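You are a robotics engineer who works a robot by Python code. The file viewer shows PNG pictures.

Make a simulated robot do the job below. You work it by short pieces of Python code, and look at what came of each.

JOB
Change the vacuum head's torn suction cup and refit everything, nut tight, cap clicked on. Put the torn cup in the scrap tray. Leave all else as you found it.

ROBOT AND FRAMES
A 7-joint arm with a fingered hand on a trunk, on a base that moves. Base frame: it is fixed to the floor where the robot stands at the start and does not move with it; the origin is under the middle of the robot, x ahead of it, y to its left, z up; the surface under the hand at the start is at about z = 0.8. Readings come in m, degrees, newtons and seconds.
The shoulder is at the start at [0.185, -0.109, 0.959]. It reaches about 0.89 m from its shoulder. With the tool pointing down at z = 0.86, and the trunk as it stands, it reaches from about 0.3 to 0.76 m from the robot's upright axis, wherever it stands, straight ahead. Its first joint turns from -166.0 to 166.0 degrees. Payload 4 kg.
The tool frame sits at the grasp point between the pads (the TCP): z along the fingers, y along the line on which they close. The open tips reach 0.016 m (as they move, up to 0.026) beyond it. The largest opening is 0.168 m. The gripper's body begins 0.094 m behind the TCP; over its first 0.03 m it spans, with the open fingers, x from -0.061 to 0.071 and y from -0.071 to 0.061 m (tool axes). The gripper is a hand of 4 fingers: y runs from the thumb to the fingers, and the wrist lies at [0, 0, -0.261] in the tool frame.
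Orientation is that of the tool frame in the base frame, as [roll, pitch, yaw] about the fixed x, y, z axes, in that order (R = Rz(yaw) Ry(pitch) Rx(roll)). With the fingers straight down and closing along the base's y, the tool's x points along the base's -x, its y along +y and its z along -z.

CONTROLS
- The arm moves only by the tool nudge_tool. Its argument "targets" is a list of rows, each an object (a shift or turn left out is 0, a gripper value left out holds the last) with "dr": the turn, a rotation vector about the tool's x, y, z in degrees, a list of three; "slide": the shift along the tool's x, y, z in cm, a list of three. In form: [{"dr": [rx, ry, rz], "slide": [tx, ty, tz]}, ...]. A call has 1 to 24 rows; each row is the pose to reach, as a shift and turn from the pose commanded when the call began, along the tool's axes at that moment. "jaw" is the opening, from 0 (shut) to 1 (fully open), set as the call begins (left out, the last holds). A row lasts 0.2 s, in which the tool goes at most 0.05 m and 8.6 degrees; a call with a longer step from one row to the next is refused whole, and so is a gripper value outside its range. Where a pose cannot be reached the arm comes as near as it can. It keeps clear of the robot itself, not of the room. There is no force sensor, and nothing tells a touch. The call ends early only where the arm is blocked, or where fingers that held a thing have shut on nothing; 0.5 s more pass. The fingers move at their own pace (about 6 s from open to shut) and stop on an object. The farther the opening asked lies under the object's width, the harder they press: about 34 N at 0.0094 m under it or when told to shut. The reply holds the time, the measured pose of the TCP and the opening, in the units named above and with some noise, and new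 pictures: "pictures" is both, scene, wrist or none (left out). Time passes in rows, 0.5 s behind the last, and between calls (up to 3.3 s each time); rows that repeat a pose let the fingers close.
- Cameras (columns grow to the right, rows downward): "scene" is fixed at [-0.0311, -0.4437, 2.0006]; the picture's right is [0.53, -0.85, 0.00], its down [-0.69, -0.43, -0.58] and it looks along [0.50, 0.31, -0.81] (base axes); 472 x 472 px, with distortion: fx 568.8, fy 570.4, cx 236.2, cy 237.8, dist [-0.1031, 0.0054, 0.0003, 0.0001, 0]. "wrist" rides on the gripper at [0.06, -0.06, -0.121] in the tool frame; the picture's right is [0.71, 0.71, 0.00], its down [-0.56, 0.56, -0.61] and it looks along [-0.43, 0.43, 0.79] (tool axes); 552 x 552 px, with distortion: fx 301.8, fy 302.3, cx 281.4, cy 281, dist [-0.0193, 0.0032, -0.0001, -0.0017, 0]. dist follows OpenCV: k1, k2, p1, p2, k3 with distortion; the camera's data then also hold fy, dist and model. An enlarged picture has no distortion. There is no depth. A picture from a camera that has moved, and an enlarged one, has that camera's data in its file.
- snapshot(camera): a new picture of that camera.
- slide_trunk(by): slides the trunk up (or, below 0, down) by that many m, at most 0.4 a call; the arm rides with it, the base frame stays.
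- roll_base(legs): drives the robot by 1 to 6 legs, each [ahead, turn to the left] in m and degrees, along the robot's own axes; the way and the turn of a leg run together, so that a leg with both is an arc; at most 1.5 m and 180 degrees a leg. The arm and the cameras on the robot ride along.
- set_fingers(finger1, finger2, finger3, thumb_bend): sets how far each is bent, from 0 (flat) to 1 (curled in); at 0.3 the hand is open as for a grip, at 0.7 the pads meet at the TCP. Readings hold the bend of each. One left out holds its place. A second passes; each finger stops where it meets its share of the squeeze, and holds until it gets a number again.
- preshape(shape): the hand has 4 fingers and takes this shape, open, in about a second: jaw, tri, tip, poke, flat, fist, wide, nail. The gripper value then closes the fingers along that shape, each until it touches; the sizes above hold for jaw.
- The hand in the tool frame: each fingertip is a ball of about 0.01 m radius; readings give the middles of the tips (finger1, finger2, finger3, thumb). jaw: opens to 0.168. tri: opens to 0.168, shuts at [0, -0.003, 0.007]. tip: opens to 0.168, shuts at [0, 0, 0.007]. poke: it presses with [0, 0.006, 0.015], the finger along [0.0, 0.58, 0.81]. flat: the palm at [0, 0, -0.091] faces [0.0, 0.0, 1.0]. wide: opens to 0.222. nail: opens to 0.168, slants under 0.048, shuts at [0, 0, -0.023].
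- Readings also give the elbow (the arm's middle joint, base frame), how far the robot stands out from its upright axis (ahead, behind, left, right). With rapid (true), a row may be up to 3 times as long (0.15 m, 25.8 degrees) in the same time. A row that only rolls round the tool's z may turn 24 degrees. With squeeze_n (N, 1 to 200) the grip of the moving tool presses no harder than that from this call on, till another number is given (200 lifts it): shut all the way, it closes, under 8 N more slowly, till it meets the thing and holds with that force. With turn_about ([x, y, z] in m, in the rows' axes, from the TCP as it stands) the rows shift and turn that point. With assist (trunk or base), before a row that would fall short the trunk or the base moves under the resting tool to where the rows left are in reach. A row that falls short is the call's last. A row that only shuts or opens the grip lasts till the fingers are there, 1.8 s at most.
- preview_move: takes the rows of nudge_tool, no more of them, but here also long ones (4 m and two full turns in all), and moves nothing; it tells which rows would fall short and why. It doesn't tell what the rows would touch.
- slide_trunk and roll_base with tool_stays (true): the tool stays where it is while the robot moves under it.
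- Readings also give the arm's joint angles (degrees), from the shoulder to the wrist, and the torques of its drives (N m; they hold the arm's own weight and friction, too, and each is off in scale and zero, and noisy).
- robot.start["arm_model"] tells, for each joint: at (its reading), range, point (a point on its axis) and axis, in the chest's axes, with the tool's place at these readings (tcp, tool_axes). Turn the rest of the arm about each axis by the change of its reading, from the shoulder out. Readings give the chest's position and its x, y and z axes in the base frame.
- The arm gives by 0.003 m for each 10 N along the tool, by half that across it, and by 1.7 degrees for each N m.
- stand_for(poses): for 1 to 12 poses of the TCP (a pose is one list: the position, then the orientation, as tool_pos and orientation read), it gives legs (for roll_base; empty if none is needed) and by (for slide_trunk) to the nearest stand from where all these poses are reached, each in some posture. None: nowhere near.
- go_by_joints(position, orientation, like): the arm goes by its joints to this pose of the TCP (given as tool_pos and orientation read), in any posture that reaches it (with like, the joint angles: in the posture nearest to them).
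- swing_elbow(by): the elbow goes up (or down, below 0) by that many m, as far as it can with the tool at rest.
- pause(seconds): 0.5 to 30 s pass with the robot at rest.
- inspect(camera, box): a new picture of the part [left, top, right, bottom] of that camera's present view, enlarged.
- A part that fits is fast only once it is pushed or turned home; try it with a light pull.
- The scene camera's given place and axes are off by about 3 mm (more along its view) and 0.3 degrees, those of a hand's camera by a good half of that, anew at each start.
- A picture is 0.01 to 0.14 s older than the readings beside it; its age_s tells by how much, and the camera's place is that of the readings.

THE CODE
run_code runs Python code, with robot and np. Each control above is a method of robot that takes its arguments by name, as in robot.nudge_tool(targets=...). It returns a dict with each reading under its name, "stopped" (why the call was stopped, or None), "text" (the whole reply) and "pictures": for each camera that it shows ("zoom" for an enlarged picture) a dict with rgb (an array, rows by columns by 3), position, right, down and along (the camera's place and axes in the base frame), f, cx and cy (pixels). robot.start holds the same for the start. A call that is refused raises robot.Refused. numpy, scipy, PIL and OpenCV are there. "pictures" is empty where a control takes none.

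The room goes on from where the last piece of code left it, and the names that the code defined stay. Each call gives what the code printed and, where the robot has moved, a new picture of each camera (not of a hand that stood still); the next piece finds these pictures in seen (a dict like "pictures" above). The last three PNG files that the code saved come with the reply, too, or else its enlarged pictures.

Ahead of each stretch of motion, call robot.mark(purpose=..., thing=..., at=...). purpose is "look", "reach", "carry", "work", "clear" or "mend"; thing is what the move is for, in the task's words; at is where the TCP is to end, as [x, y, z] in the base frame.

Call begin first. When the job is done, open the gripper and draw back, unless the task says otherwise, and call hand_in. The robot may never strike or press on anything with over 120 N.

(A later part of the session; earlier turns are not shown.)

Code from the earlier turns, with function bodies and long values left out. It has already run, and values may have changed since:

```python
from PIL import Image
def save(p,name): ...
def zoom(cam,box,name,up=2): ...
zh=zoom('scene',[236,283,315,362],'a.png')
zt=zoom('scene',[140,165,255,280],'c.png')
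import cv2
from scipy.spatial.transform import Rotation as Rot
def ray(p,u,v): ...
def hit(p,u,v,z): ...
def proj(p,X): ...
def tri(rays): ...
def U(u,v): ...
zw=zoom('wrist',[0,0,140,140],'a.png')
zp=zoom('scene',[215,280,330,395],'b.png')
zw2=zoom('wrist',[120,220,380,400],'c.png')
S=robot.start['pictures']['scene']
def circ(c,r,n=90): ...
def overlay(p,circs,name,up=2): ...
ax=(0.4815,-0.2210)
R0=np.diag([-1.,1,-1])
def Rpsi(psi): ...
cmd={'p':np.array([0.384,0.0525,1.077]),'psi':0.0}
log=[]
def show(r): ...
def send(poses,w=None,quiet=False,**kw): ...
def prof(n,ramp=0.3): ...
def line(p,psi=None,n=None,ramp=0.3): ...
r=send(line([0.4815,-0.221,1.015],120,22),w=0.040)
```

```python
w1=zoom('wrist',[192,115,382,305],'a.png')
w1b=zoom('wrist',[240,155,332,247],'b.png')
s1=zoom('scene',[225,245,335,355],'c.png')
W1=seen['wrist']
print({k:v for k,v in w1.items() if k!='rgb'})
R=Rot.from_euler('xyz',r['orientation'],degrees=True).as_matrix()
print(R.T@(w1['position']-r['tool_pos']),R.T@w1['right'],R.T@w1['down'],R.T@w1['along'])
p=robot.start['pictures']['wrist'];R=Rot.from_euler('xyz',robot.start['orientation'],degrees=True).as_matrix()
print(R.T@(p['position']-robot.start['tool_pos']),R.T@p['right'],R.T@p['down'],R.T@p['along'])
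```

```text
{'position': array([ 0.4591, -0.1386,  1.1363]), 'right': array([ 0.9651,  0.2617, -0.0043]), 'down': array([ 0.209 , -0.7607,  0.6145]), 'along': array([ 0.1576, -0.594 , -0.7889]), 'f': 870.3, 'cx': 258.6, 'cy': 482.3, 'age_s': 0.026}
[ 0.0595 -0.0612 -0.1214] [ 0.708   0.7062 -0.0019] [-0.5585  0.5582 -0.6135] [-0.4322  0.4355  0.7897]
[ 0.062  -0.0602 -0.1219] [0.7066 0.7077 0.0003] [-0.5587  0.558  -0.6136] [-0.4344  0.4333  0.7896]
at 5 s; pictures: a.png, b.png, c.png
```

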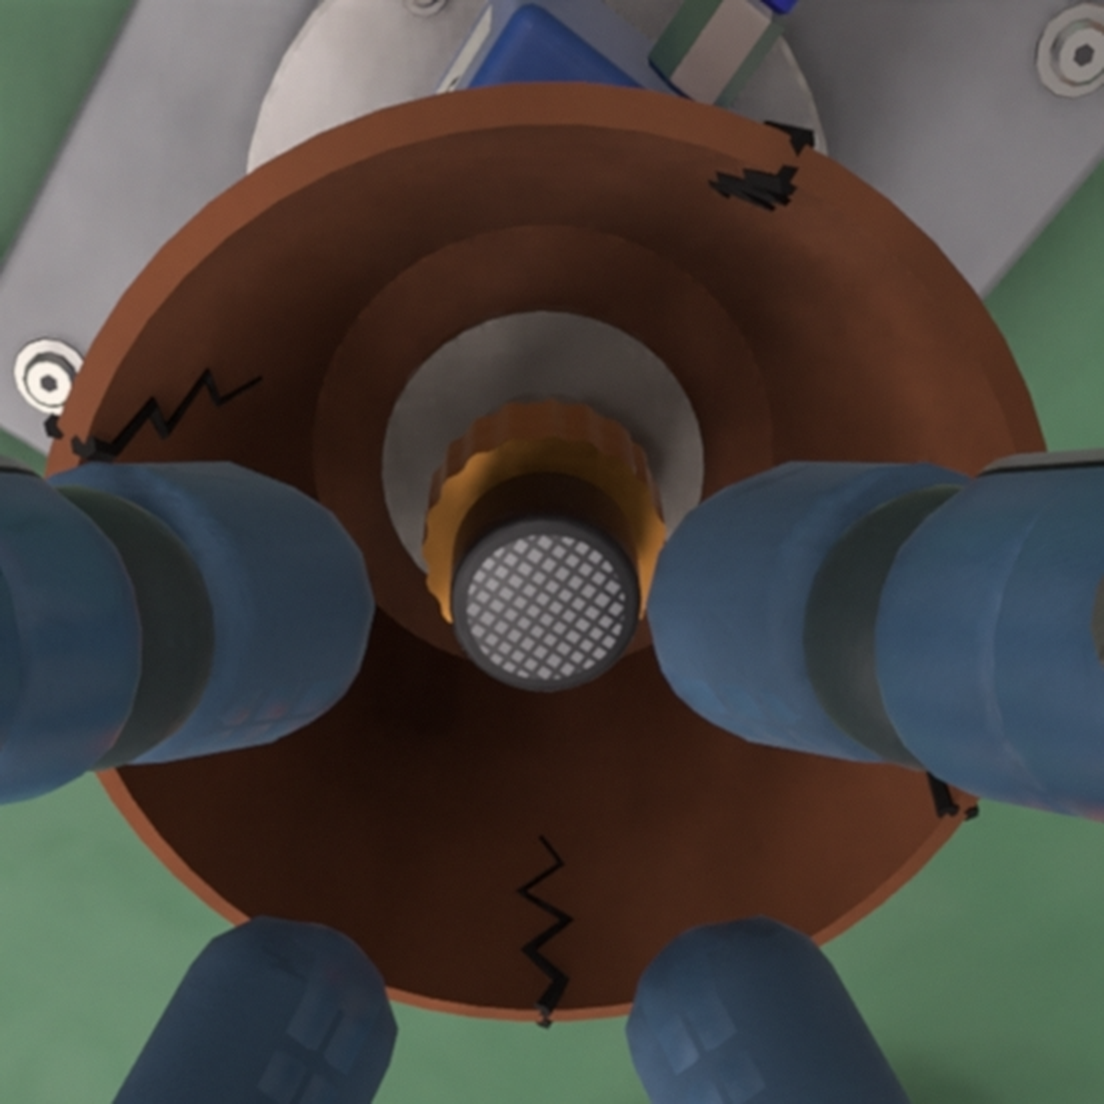

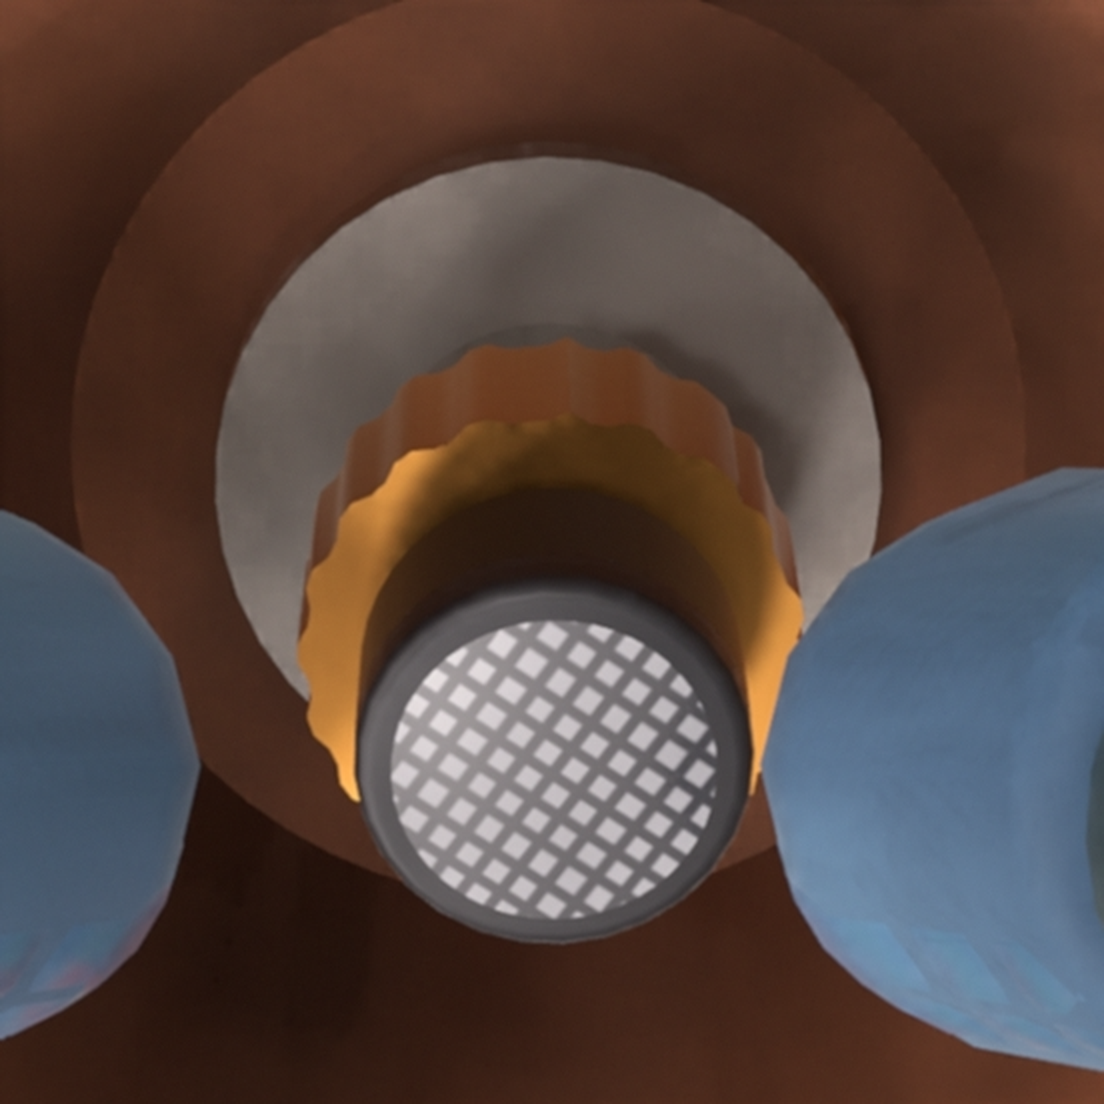

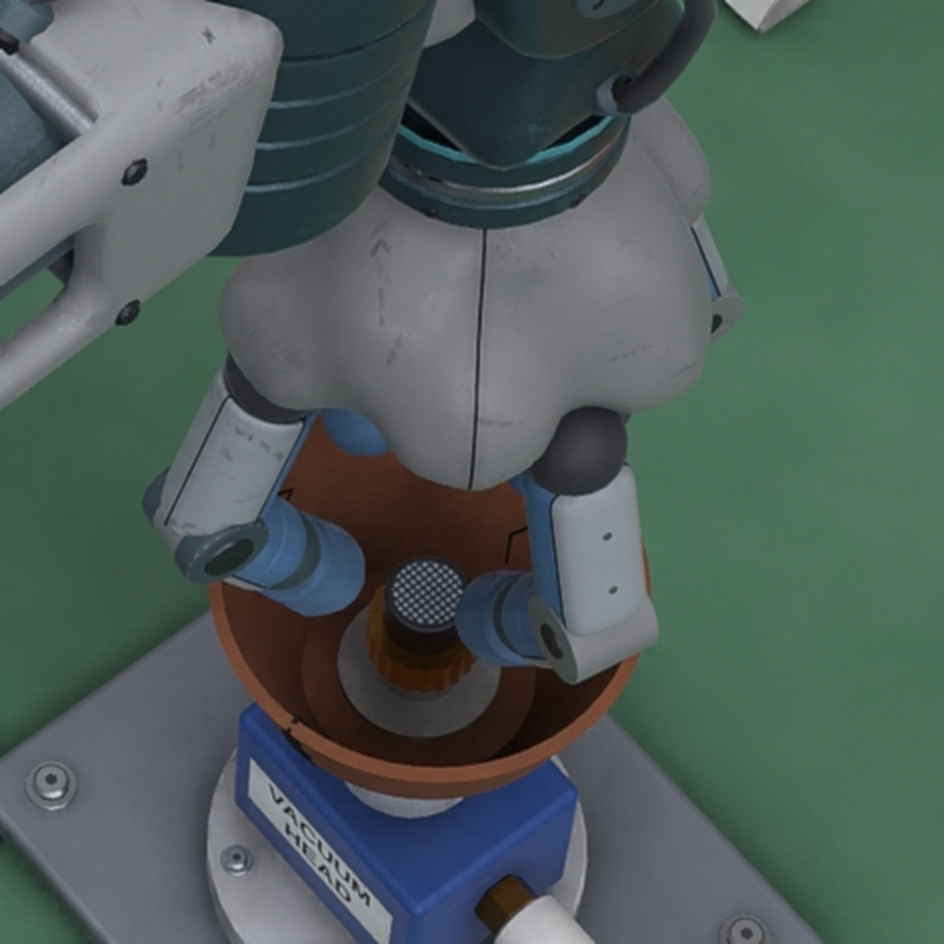

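```python
print('cap top',tri([ray(w1b,*U(555,769)),ray(zh,*U(465,374))]))
print('crack end',tri([ray(w1,*U(261,378)),ray(zh,*U(274,268))]), tri([ray(w1,*U(712,183)),ray(zh,*U(274,268))]))
print('screw',tri([ray(W1,279,35),ray(zp,*U(131,458))]), tri([ray(W1,279,35),ray(zw,*U(811,450))]))
print('screw2',tri([ray(w1,*U(1085,55)),ray(zw,*U(212,874))]))
print('screw3',tri([ray(w1,*U(49,382)),ray(zp,*U(474,856))]))
Tc=dict(position=np.array([0.0602,-0.0602,-0.1214]),right=np.array([0.7071,0.7071,0]),down=np.array([-0.5584,0.5584,-0.6135]),along=np.array([-0.4338,0.4338,0.7897]))
def intool(p): 
    q=dict(p);q.update(Tc);return q
def hitax(p,u,v,axis,val):
    o,d=ray(p,u,v);return o+d*(val-o[axis])/d[axis]
for off in (0.011,0.013):
  for a,b in [((78,172),(479,174)),((135,198),(413,203))]:
    print(off,hitax(intool(W1),*a,0,off),hitax(intool(W1),*b,1,-off))
zoom('wrist',[20,150,290,420],'a.png');zoom('wrist',[270,150,540,420],'b.png');0
```

```text
cap top (array([ 0.4833, -0.2209,  0.9613]), [np.float64(0.0008617769775339495), np.float64(0.0008617769775339129)])
crack end (array([ 0.4557, -0.1907,  1.008 ]), [np.float64(0.005088531468749506), np.float64(0.005088531468749504)]) (array([ 0.4897, -0.1783,  0.9473]), [np.float64(0.0002694641775566851), np.float64(0.0002694641775566852)])
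screw (array([ 0.4536, -0.1306,  0.813 ]), [np.float64(0.0004613561392345132), np.float64(0.0004613561392345308)]) (array([ 0.4538, -0.1314,  0.8207]), [np.float64(0.00030724421240417446), np.float64(0.0003072442124041104)])
screw2 (array([ 0.5614, -0.1702,  0.8221]), [np.float64(0.00037337371470228605), np.float64(0.0003733737147023739)])
screw3 (array([ 0.4028, -0.2706,  0.8146]), [np.float64(0.0007811688886562363), np.float64(0.0007811688886561612)])
0.011 [ 0.011  -0.0774 -0.0513] [ 0.0767 -0.011  -0.0508]
0.011 [ 0.011  -0.0653 -0.0458] [ 0.062  -0.011  -0.0435]
0.013 [ 0.013  -0.0767 -0.0541] [ 0.076  -0.013  -0.0536]
0.013 [ 0.013  -0.0651 -0.0489] [ 0.0619 -0.013  -0.0467]
at 5 s; pictures: a.png, b.png
```

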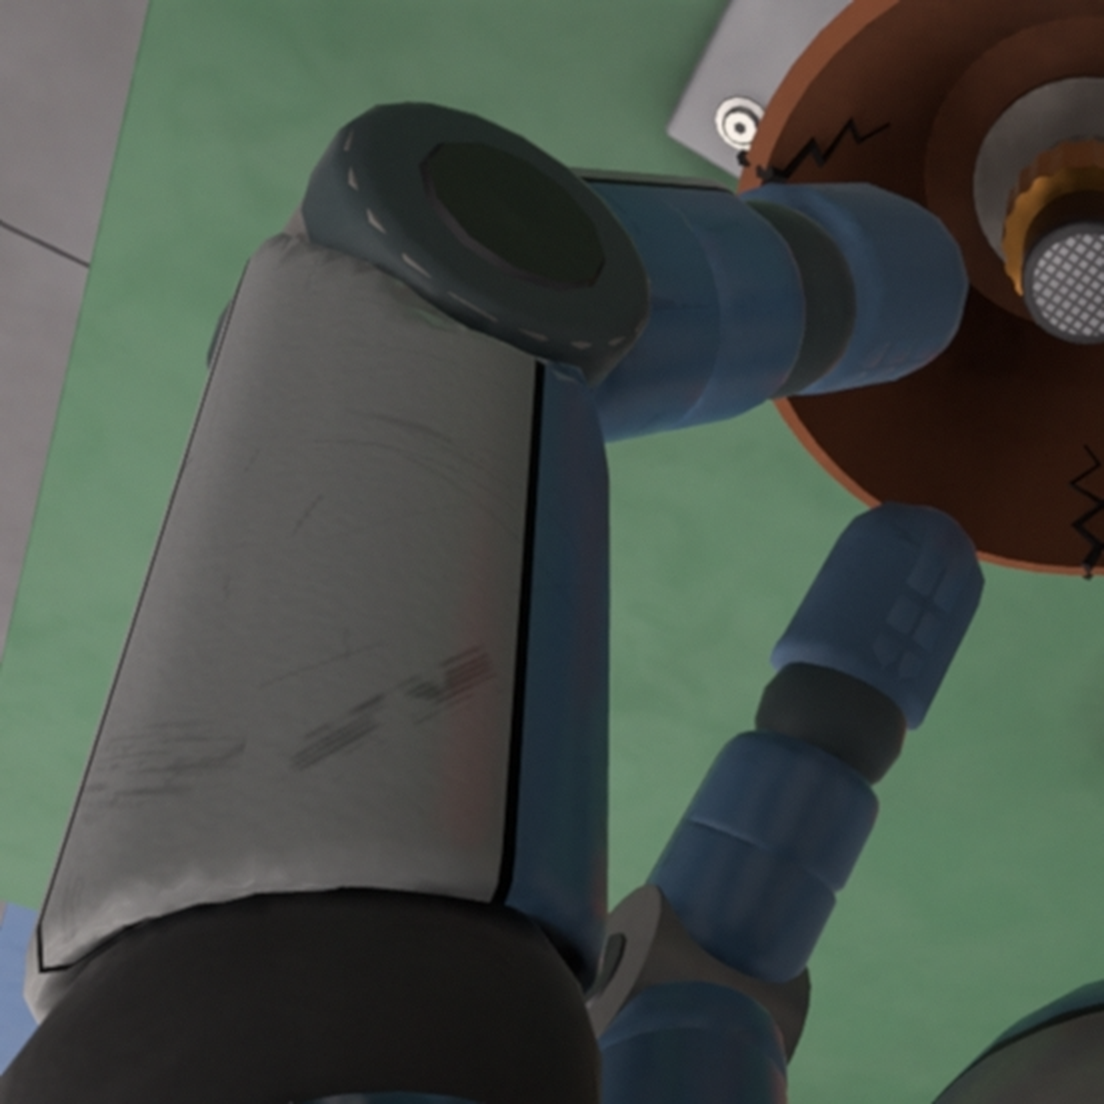

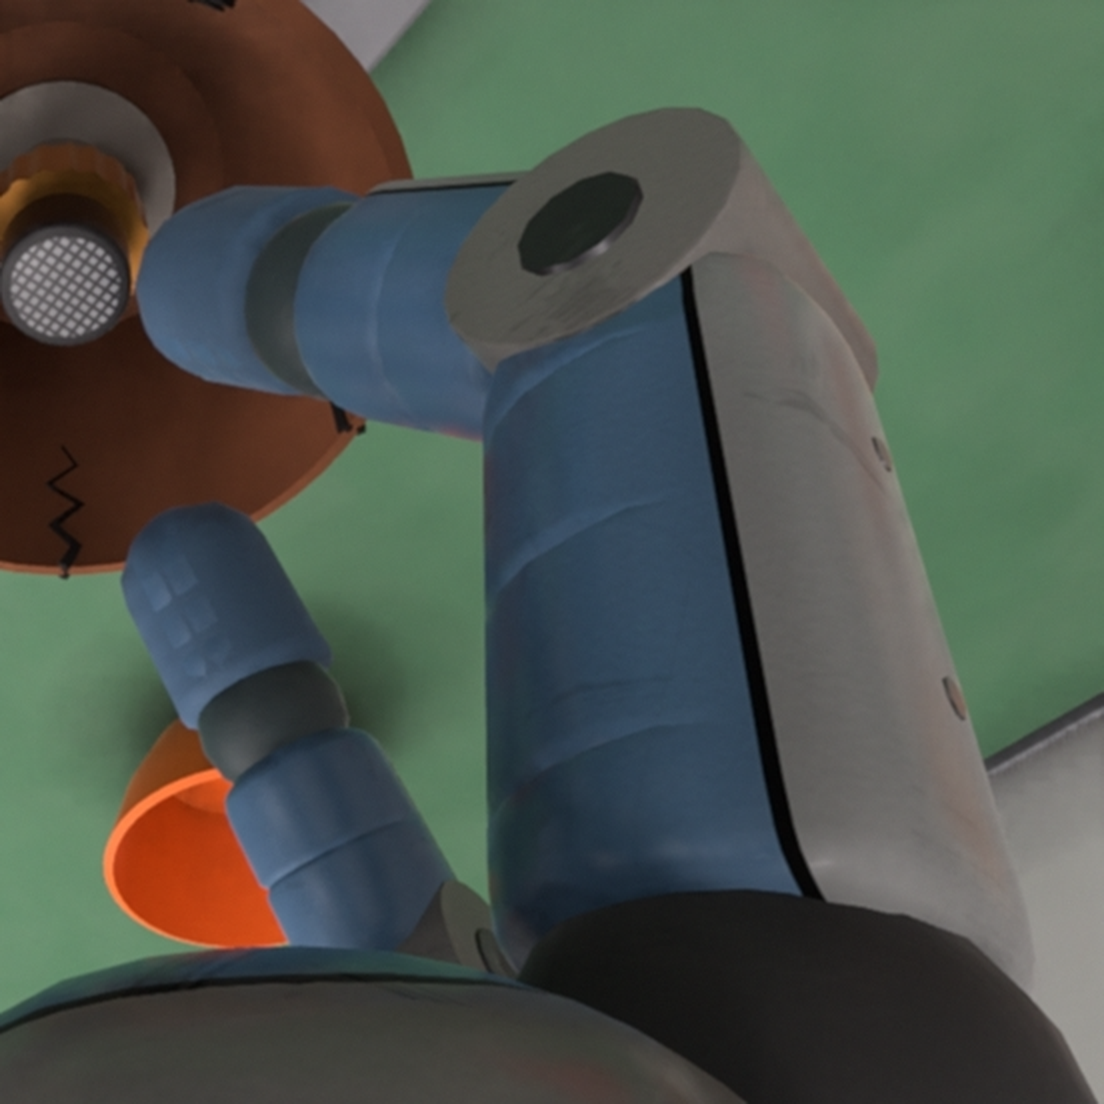

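```python
def sph(p,c,r,n=60):
    d=np.array(c)-p['position'];L=np.linalg.norm(d);d/=L
    a=np.cross(d,[0.3,0.5,0.1]);a/=np.linalg.norm(a);b=np.cross(d,a);t=np.linspace(0,2*np.pi,n)
    return c-d*r*r/L+r*np.sqrt(1-r*r/L/L)*(np.outer(np.cos(t),a)+np.outer(np.sin(t),b))
def draw(p,ptsl,name,up=2,gam=0.7):
    im=Image.fromarray(np.asarray(p['rgb']).astype(np.uint8)); im=np.array(im.resize((im.width*up,im.height*up),Image.LANCZOS))
    im=(255*(im/255.)**gam).astype(np.uint8)
    cols=[(0,255,255),(255,255,0),(255,0,255),(0,255,0),(255,255,255),(255,0,0)]
    for i,P in enumerate(ptsl):
        for u,v in proj(p,P):
            if abs(u)<5e3 and abs(v)<5e3: cv2.circle(im,(int(round((u+.5)*up-.5)),int(round((v+.5)*up-.5))),1,cols[i%6],-1)
    Image.fromarray(im).save(name)
tips=np.array([[.03,0,.007],[0,.03,.007],[-.03,0,.007],[0,-.03,.007]])
draw(intool(w1),[sph(intool(w1),t,0.0098) for t in tips],'a.png')
s1b=zoom('scene',[236,273,315,352],'c.png')
draw(s1b,[sph(s1b,cmd['p']+Rpsi(120)@t,0.0098) for t in tips],'b.png',3)
```

```text
at 5 s; pictures: a.png, c.png, b.png
```

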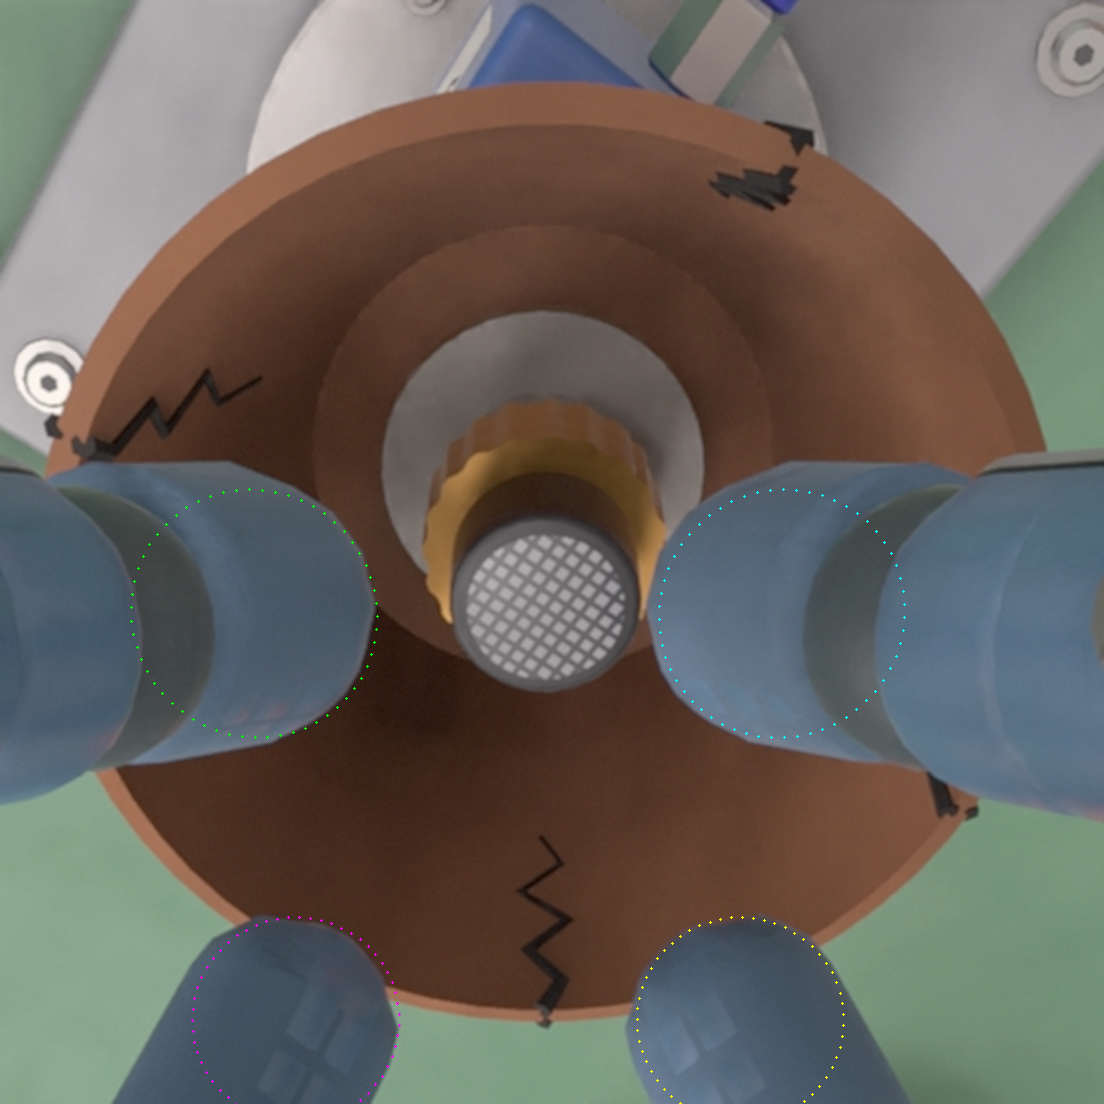

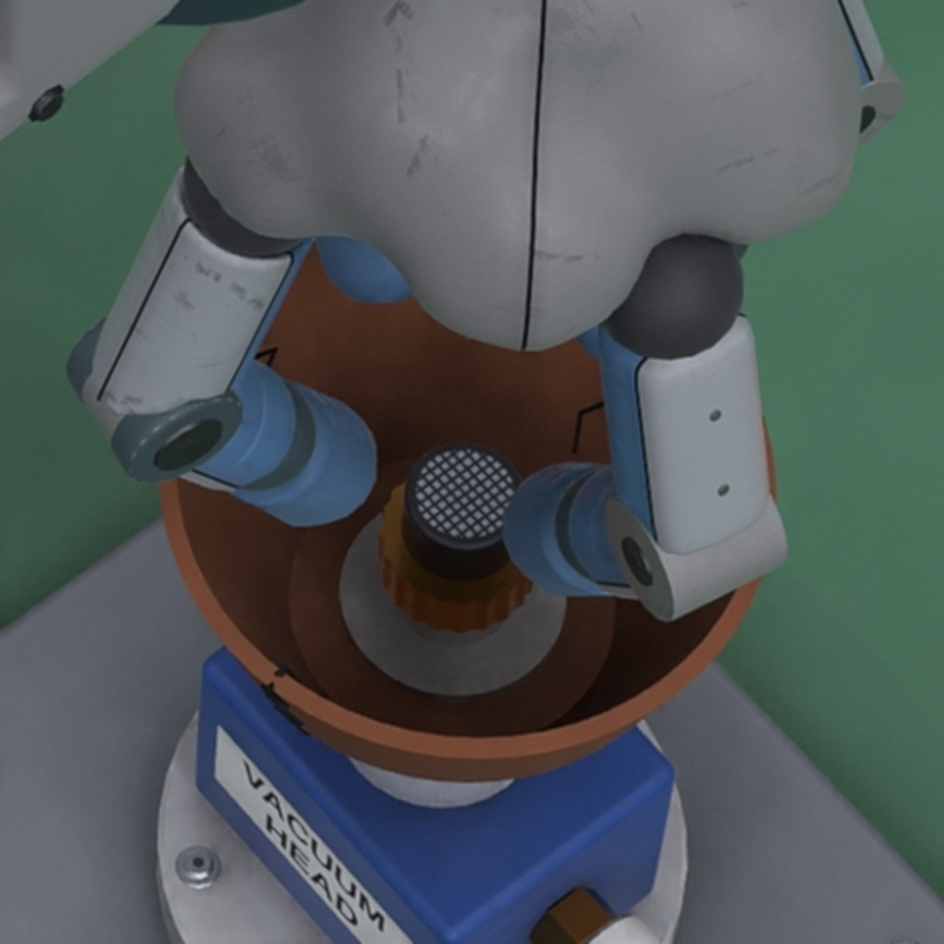

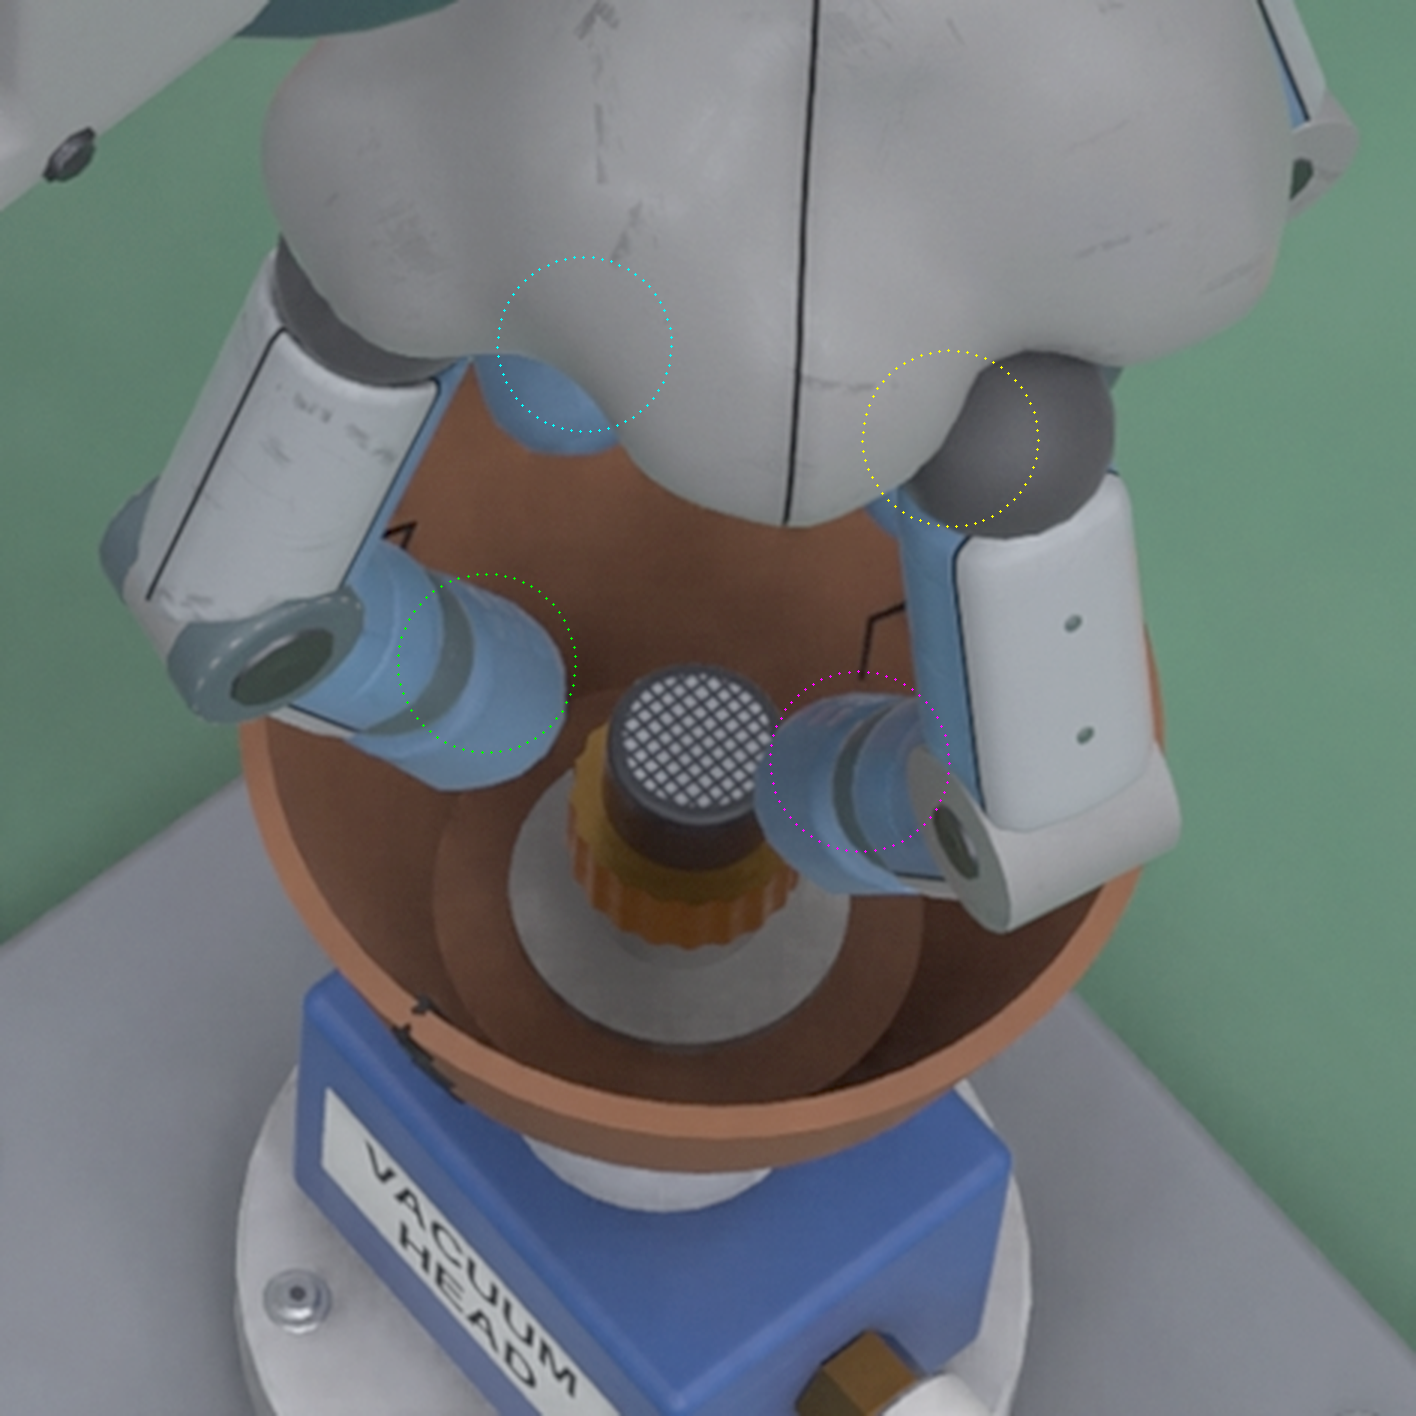

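```python
def sc(p):
    q=dict(p); q['position']=p['position']+0.00155*p['right']-0.0031*p['down']; return q
Tc['position']=np.array([0.0602,-0.0602,-0.1214])+0.0005*Tc['right']
def wc(p,pos=None,psi=None):
    pos=cmd['p'] if pos is None else np.array(pos); psi=cmd['psi'] if psi is None else psi
    R=Rpsi(psi); q=dict(p); q['position']=pos+R@Tc['position']
    for k in ('right','down','along'): q[k]=R@Tc[k]
    return q
P1=cmd['p'].copy()
X,e=tri([ray(wc(w1b),*U(555,769)),ray(sc(zh),*U(465,374))]);print('cap top',X,e)
print('crack end', tri([ray(wc(w1),*U(712,183)),ray(sc(zh),*U(274,268))]))
print('screw',tri([ray(wc(W1),279,35),ray(sc(zp),*U(131,458))]), tri([ray(wc(W1),279,35),ray(wc(zw,[0.384,0.0525,1.077],0),*U(811,450))]))
print('screw3',tri([ray(wc(w1),*U(49,382)),ray(sc(zp),*U(474,856))]))
ax=X[:2];z0=X[2]
model=[(0.006,0.053),(0.006,0.050),(-0.001,0.0103),(-0.0135,0.0103),(-0.0135,0.014),(-0.024,0.014),(-0.037,0.020),(-0.040,0.029)]
draw(wc(w1),[circ((*ax,z0+h),rr,70) for h,rr in model],'a.png')
draw(sc(zh),[circ((*ax,z0+h),rr,70) for h,rr in model],'b.png',3)
```

```text
cap top [ 0.4853 -0.2205  0.9629] [np.float64(0.00021302593349508368), np.float64(0.00021302593349503763)]
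crack end (array([ 0.4915, -0.178 ,  0.9499]), [np.float64(0.0011639271892468627), np.float64(0.0011639271892467493)])
screw (array([ 0.456 , -0.1304,  0.8156]), [np.float64(5.333234567408899e-05), np.float64(5.333234567414574e-05)]) (array([ 0.4556, -0.1309,  0.8196]), [np.float64(0.0006088374334123725), np.float64(0.0006088374334122889)])
screw3 (array([ 0.4053, -0.2699,  0.8155]), [np.float64(0.0001647592929726063), np.float64(0.00016475929297256556)])
at 5 s; pictures: a.png, b.png
```

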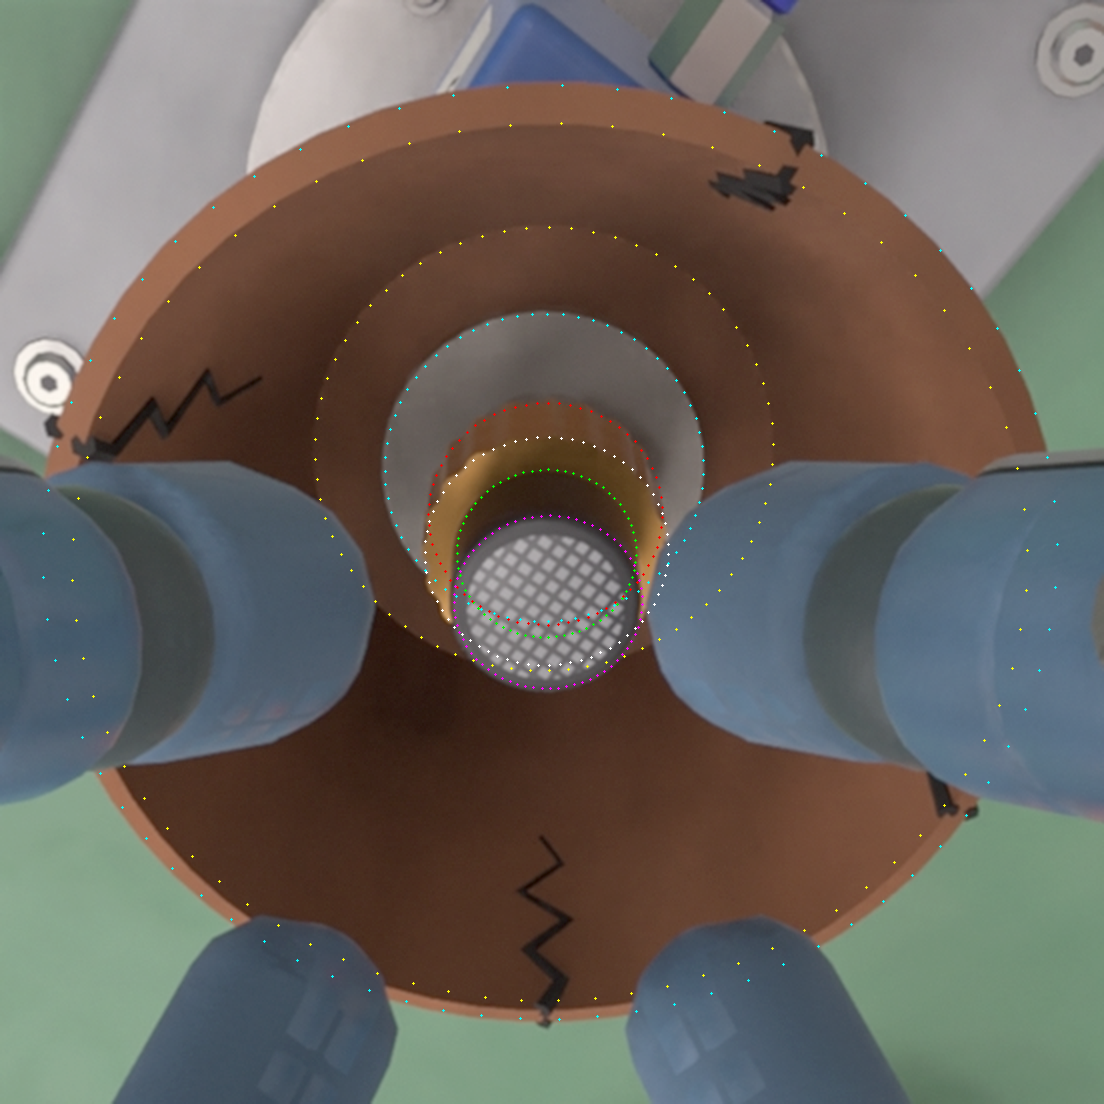

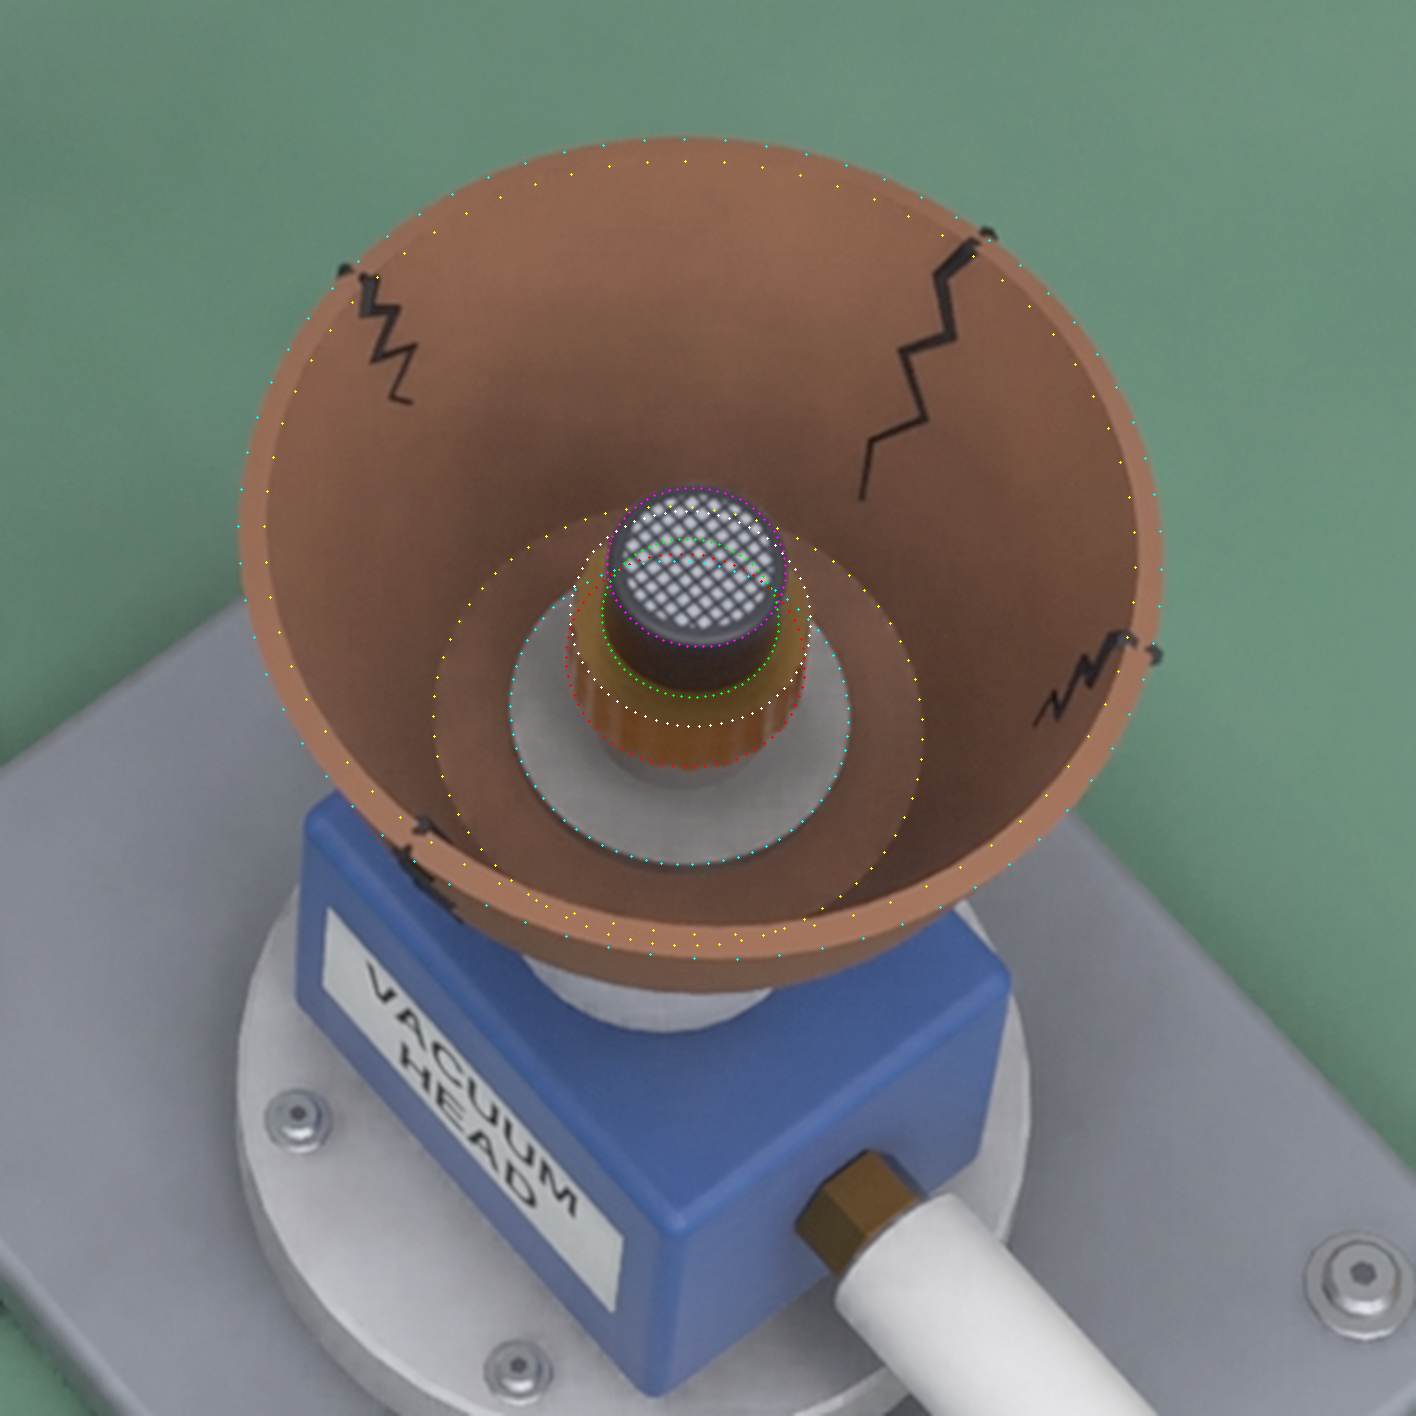

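```python
AX=np.array([0.4852,-0.2205])
robot.mark(purpose='reach',thing='cap',at=[*AX,0.9652])
r=send(line([*AX,0.9652],None,7),w=0.031)
w2=zoom('wrist',[210,185,352,327],'c.png');P2=cmd['p'].copy()
z0=0.9629
draw(wc(w2),[circ((*AX,z0+h),rr,70) for h,rr in model],'a.png')
s2=zoom('scene',[236,273,315,352],'b.png')
```

```text
t 6.6 stopped None | cmd [ 0.4852 -0.2205  0.9652] 120.0 | meas [0.4846, -0.2212, 0.9646] err mm [-0.6 -0.7 -0.6] rot err [0.01 0.22 0.3 ] | w 0.0317
   tips [[0.0251, 0.0005, 0.0068], [-0.0001, 0.0244, 0.0067], [-0.0252, 0.0001, 0.0068], [-0.0002, -0.0249, 0.006]] bend [0.63, 0.63, 0.63, 0.62]
   q [52.4, -37.2, 4.6, 106.8, 0.3, 68.9, 14.3] tau [-0.5, 0.23, -9.2, -6.89, -0.14, 0.0, 0.06] chest [0.0008, -0.0006, 1.0386]
at 7 s; pictures: scene, wrist, c.png, a.png, b.png
```

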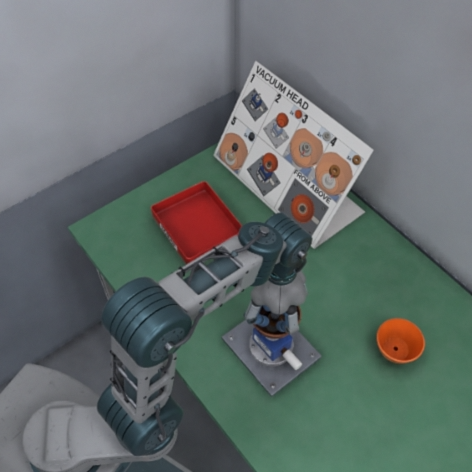

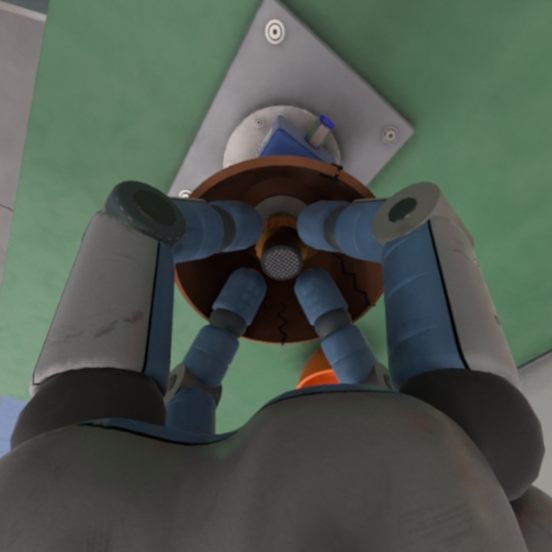

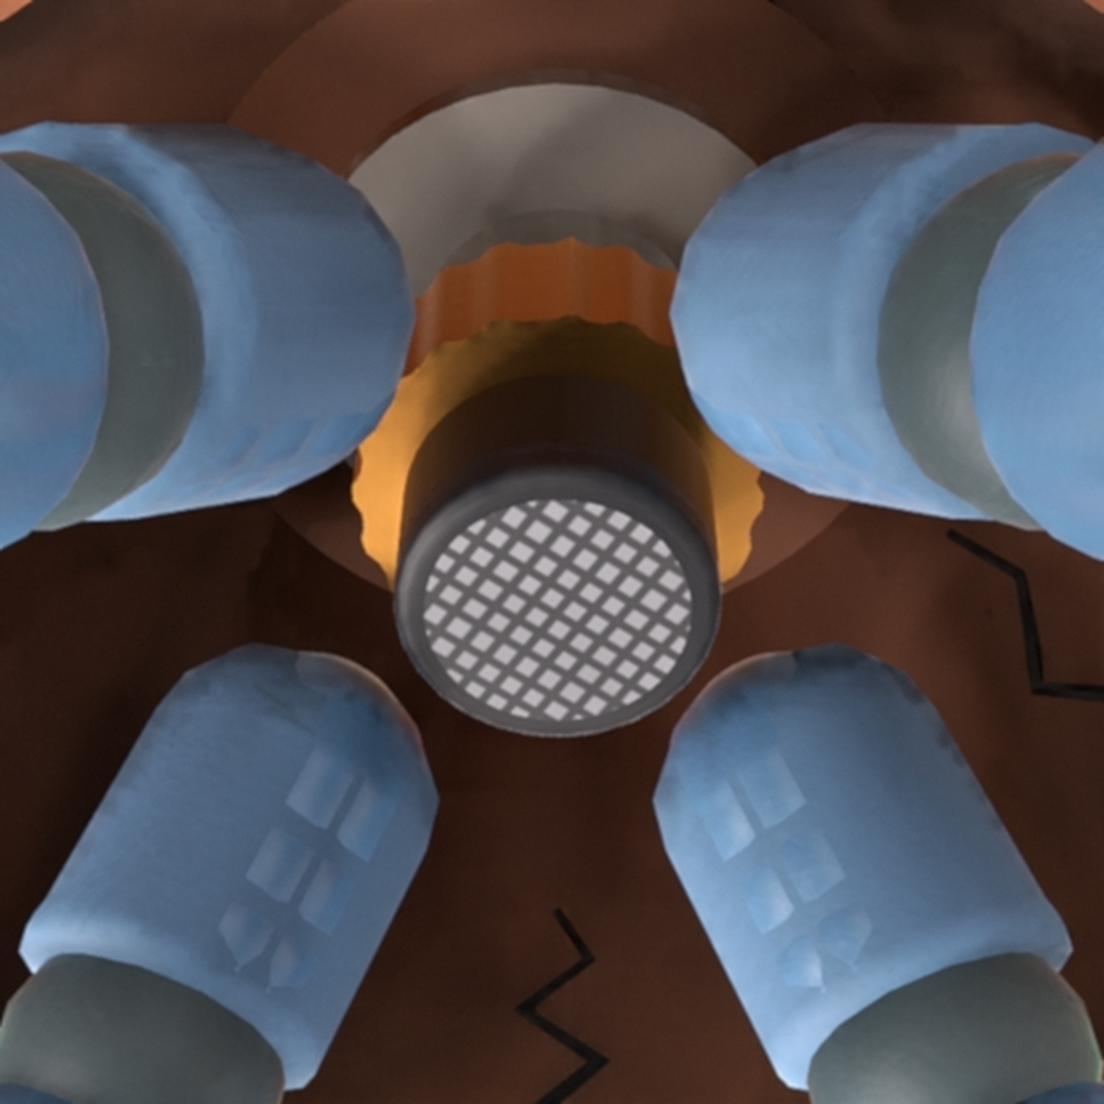

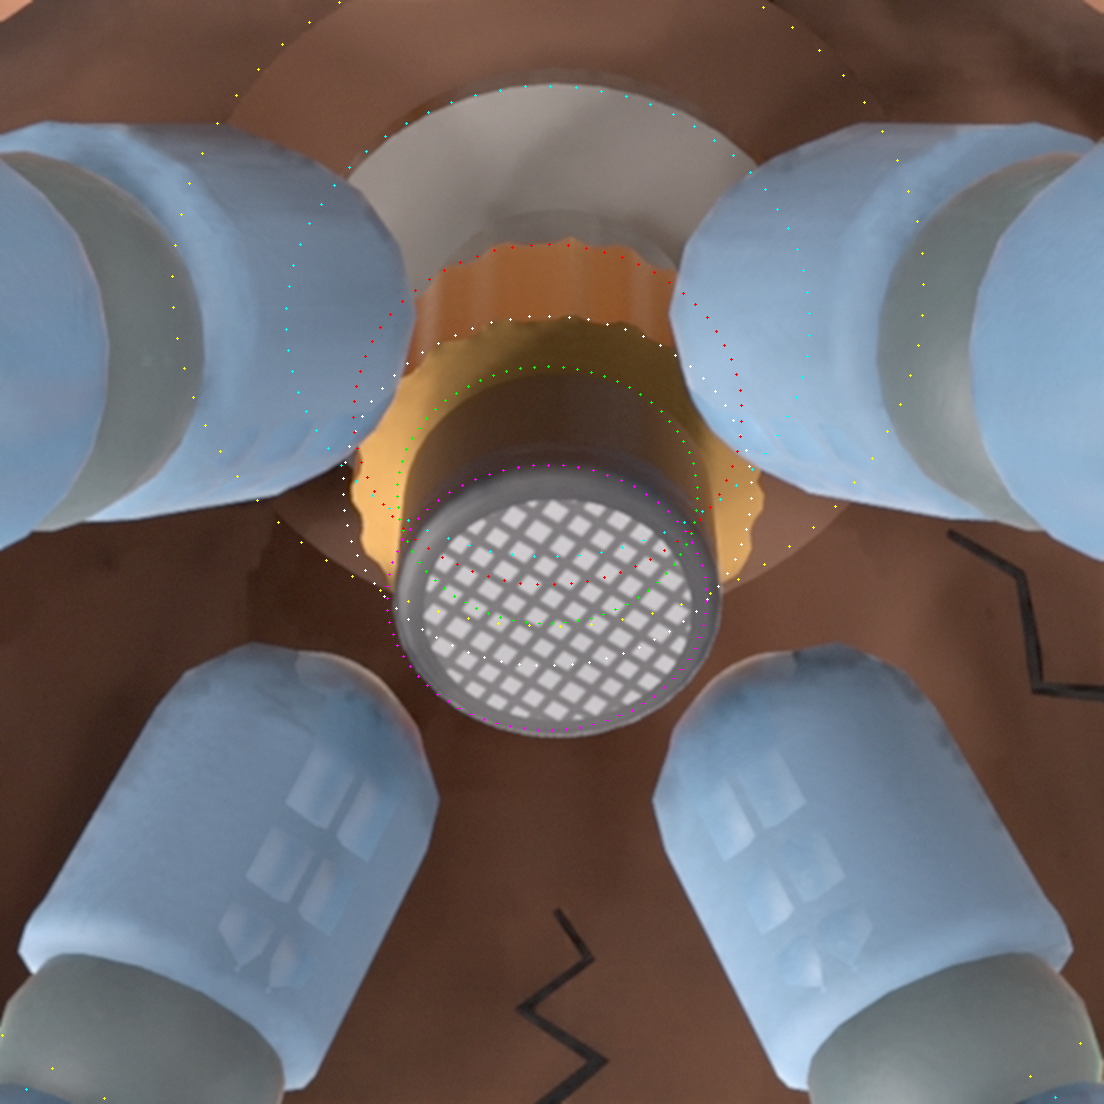

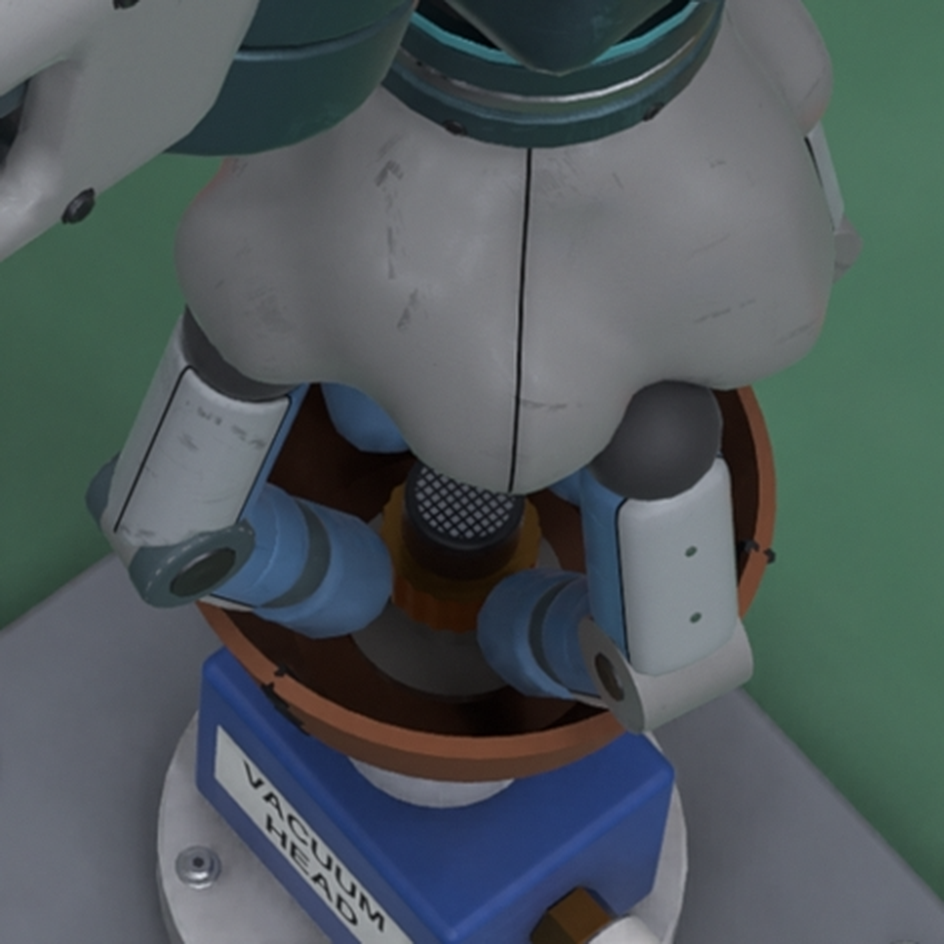

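```python
r=send(line([0.4859,-0.2203,0.9652],None,4),w=0.0,squeeze_n=30)
w3=zoom('wrist',[210,185,352,327],'c.png')
```

```text
t 8.5 stopped None | cmd [ 0.4859 -0.2203  0.9652] 120.0 | meas [0.4858, -0.2198, 0.9635] err mm [-0.1  0.5 -1.7] rot err [0.01 0.22 0.1 ] | w 0.018
   tips [[0.0163, 0.0, 0.0068], [0.0007, 0.0164, 0.0058], [-0.0165, 0.0001, 0.0059], [0.0002, -0.0162, 0.0044]] bend [0.67, 0.67, 0.67, 0.65]
   q [52.4, -37.2, 4.7, 106.9, 0.3, 68.6, 14.4] tau [-1.17, 0.18, -11.26, -8.89, -0.17, -0.36, 0.04] chest [0.0009, -0.0007, 1.0386]
at 9 s; pictures: scene, wrist, c.png
```

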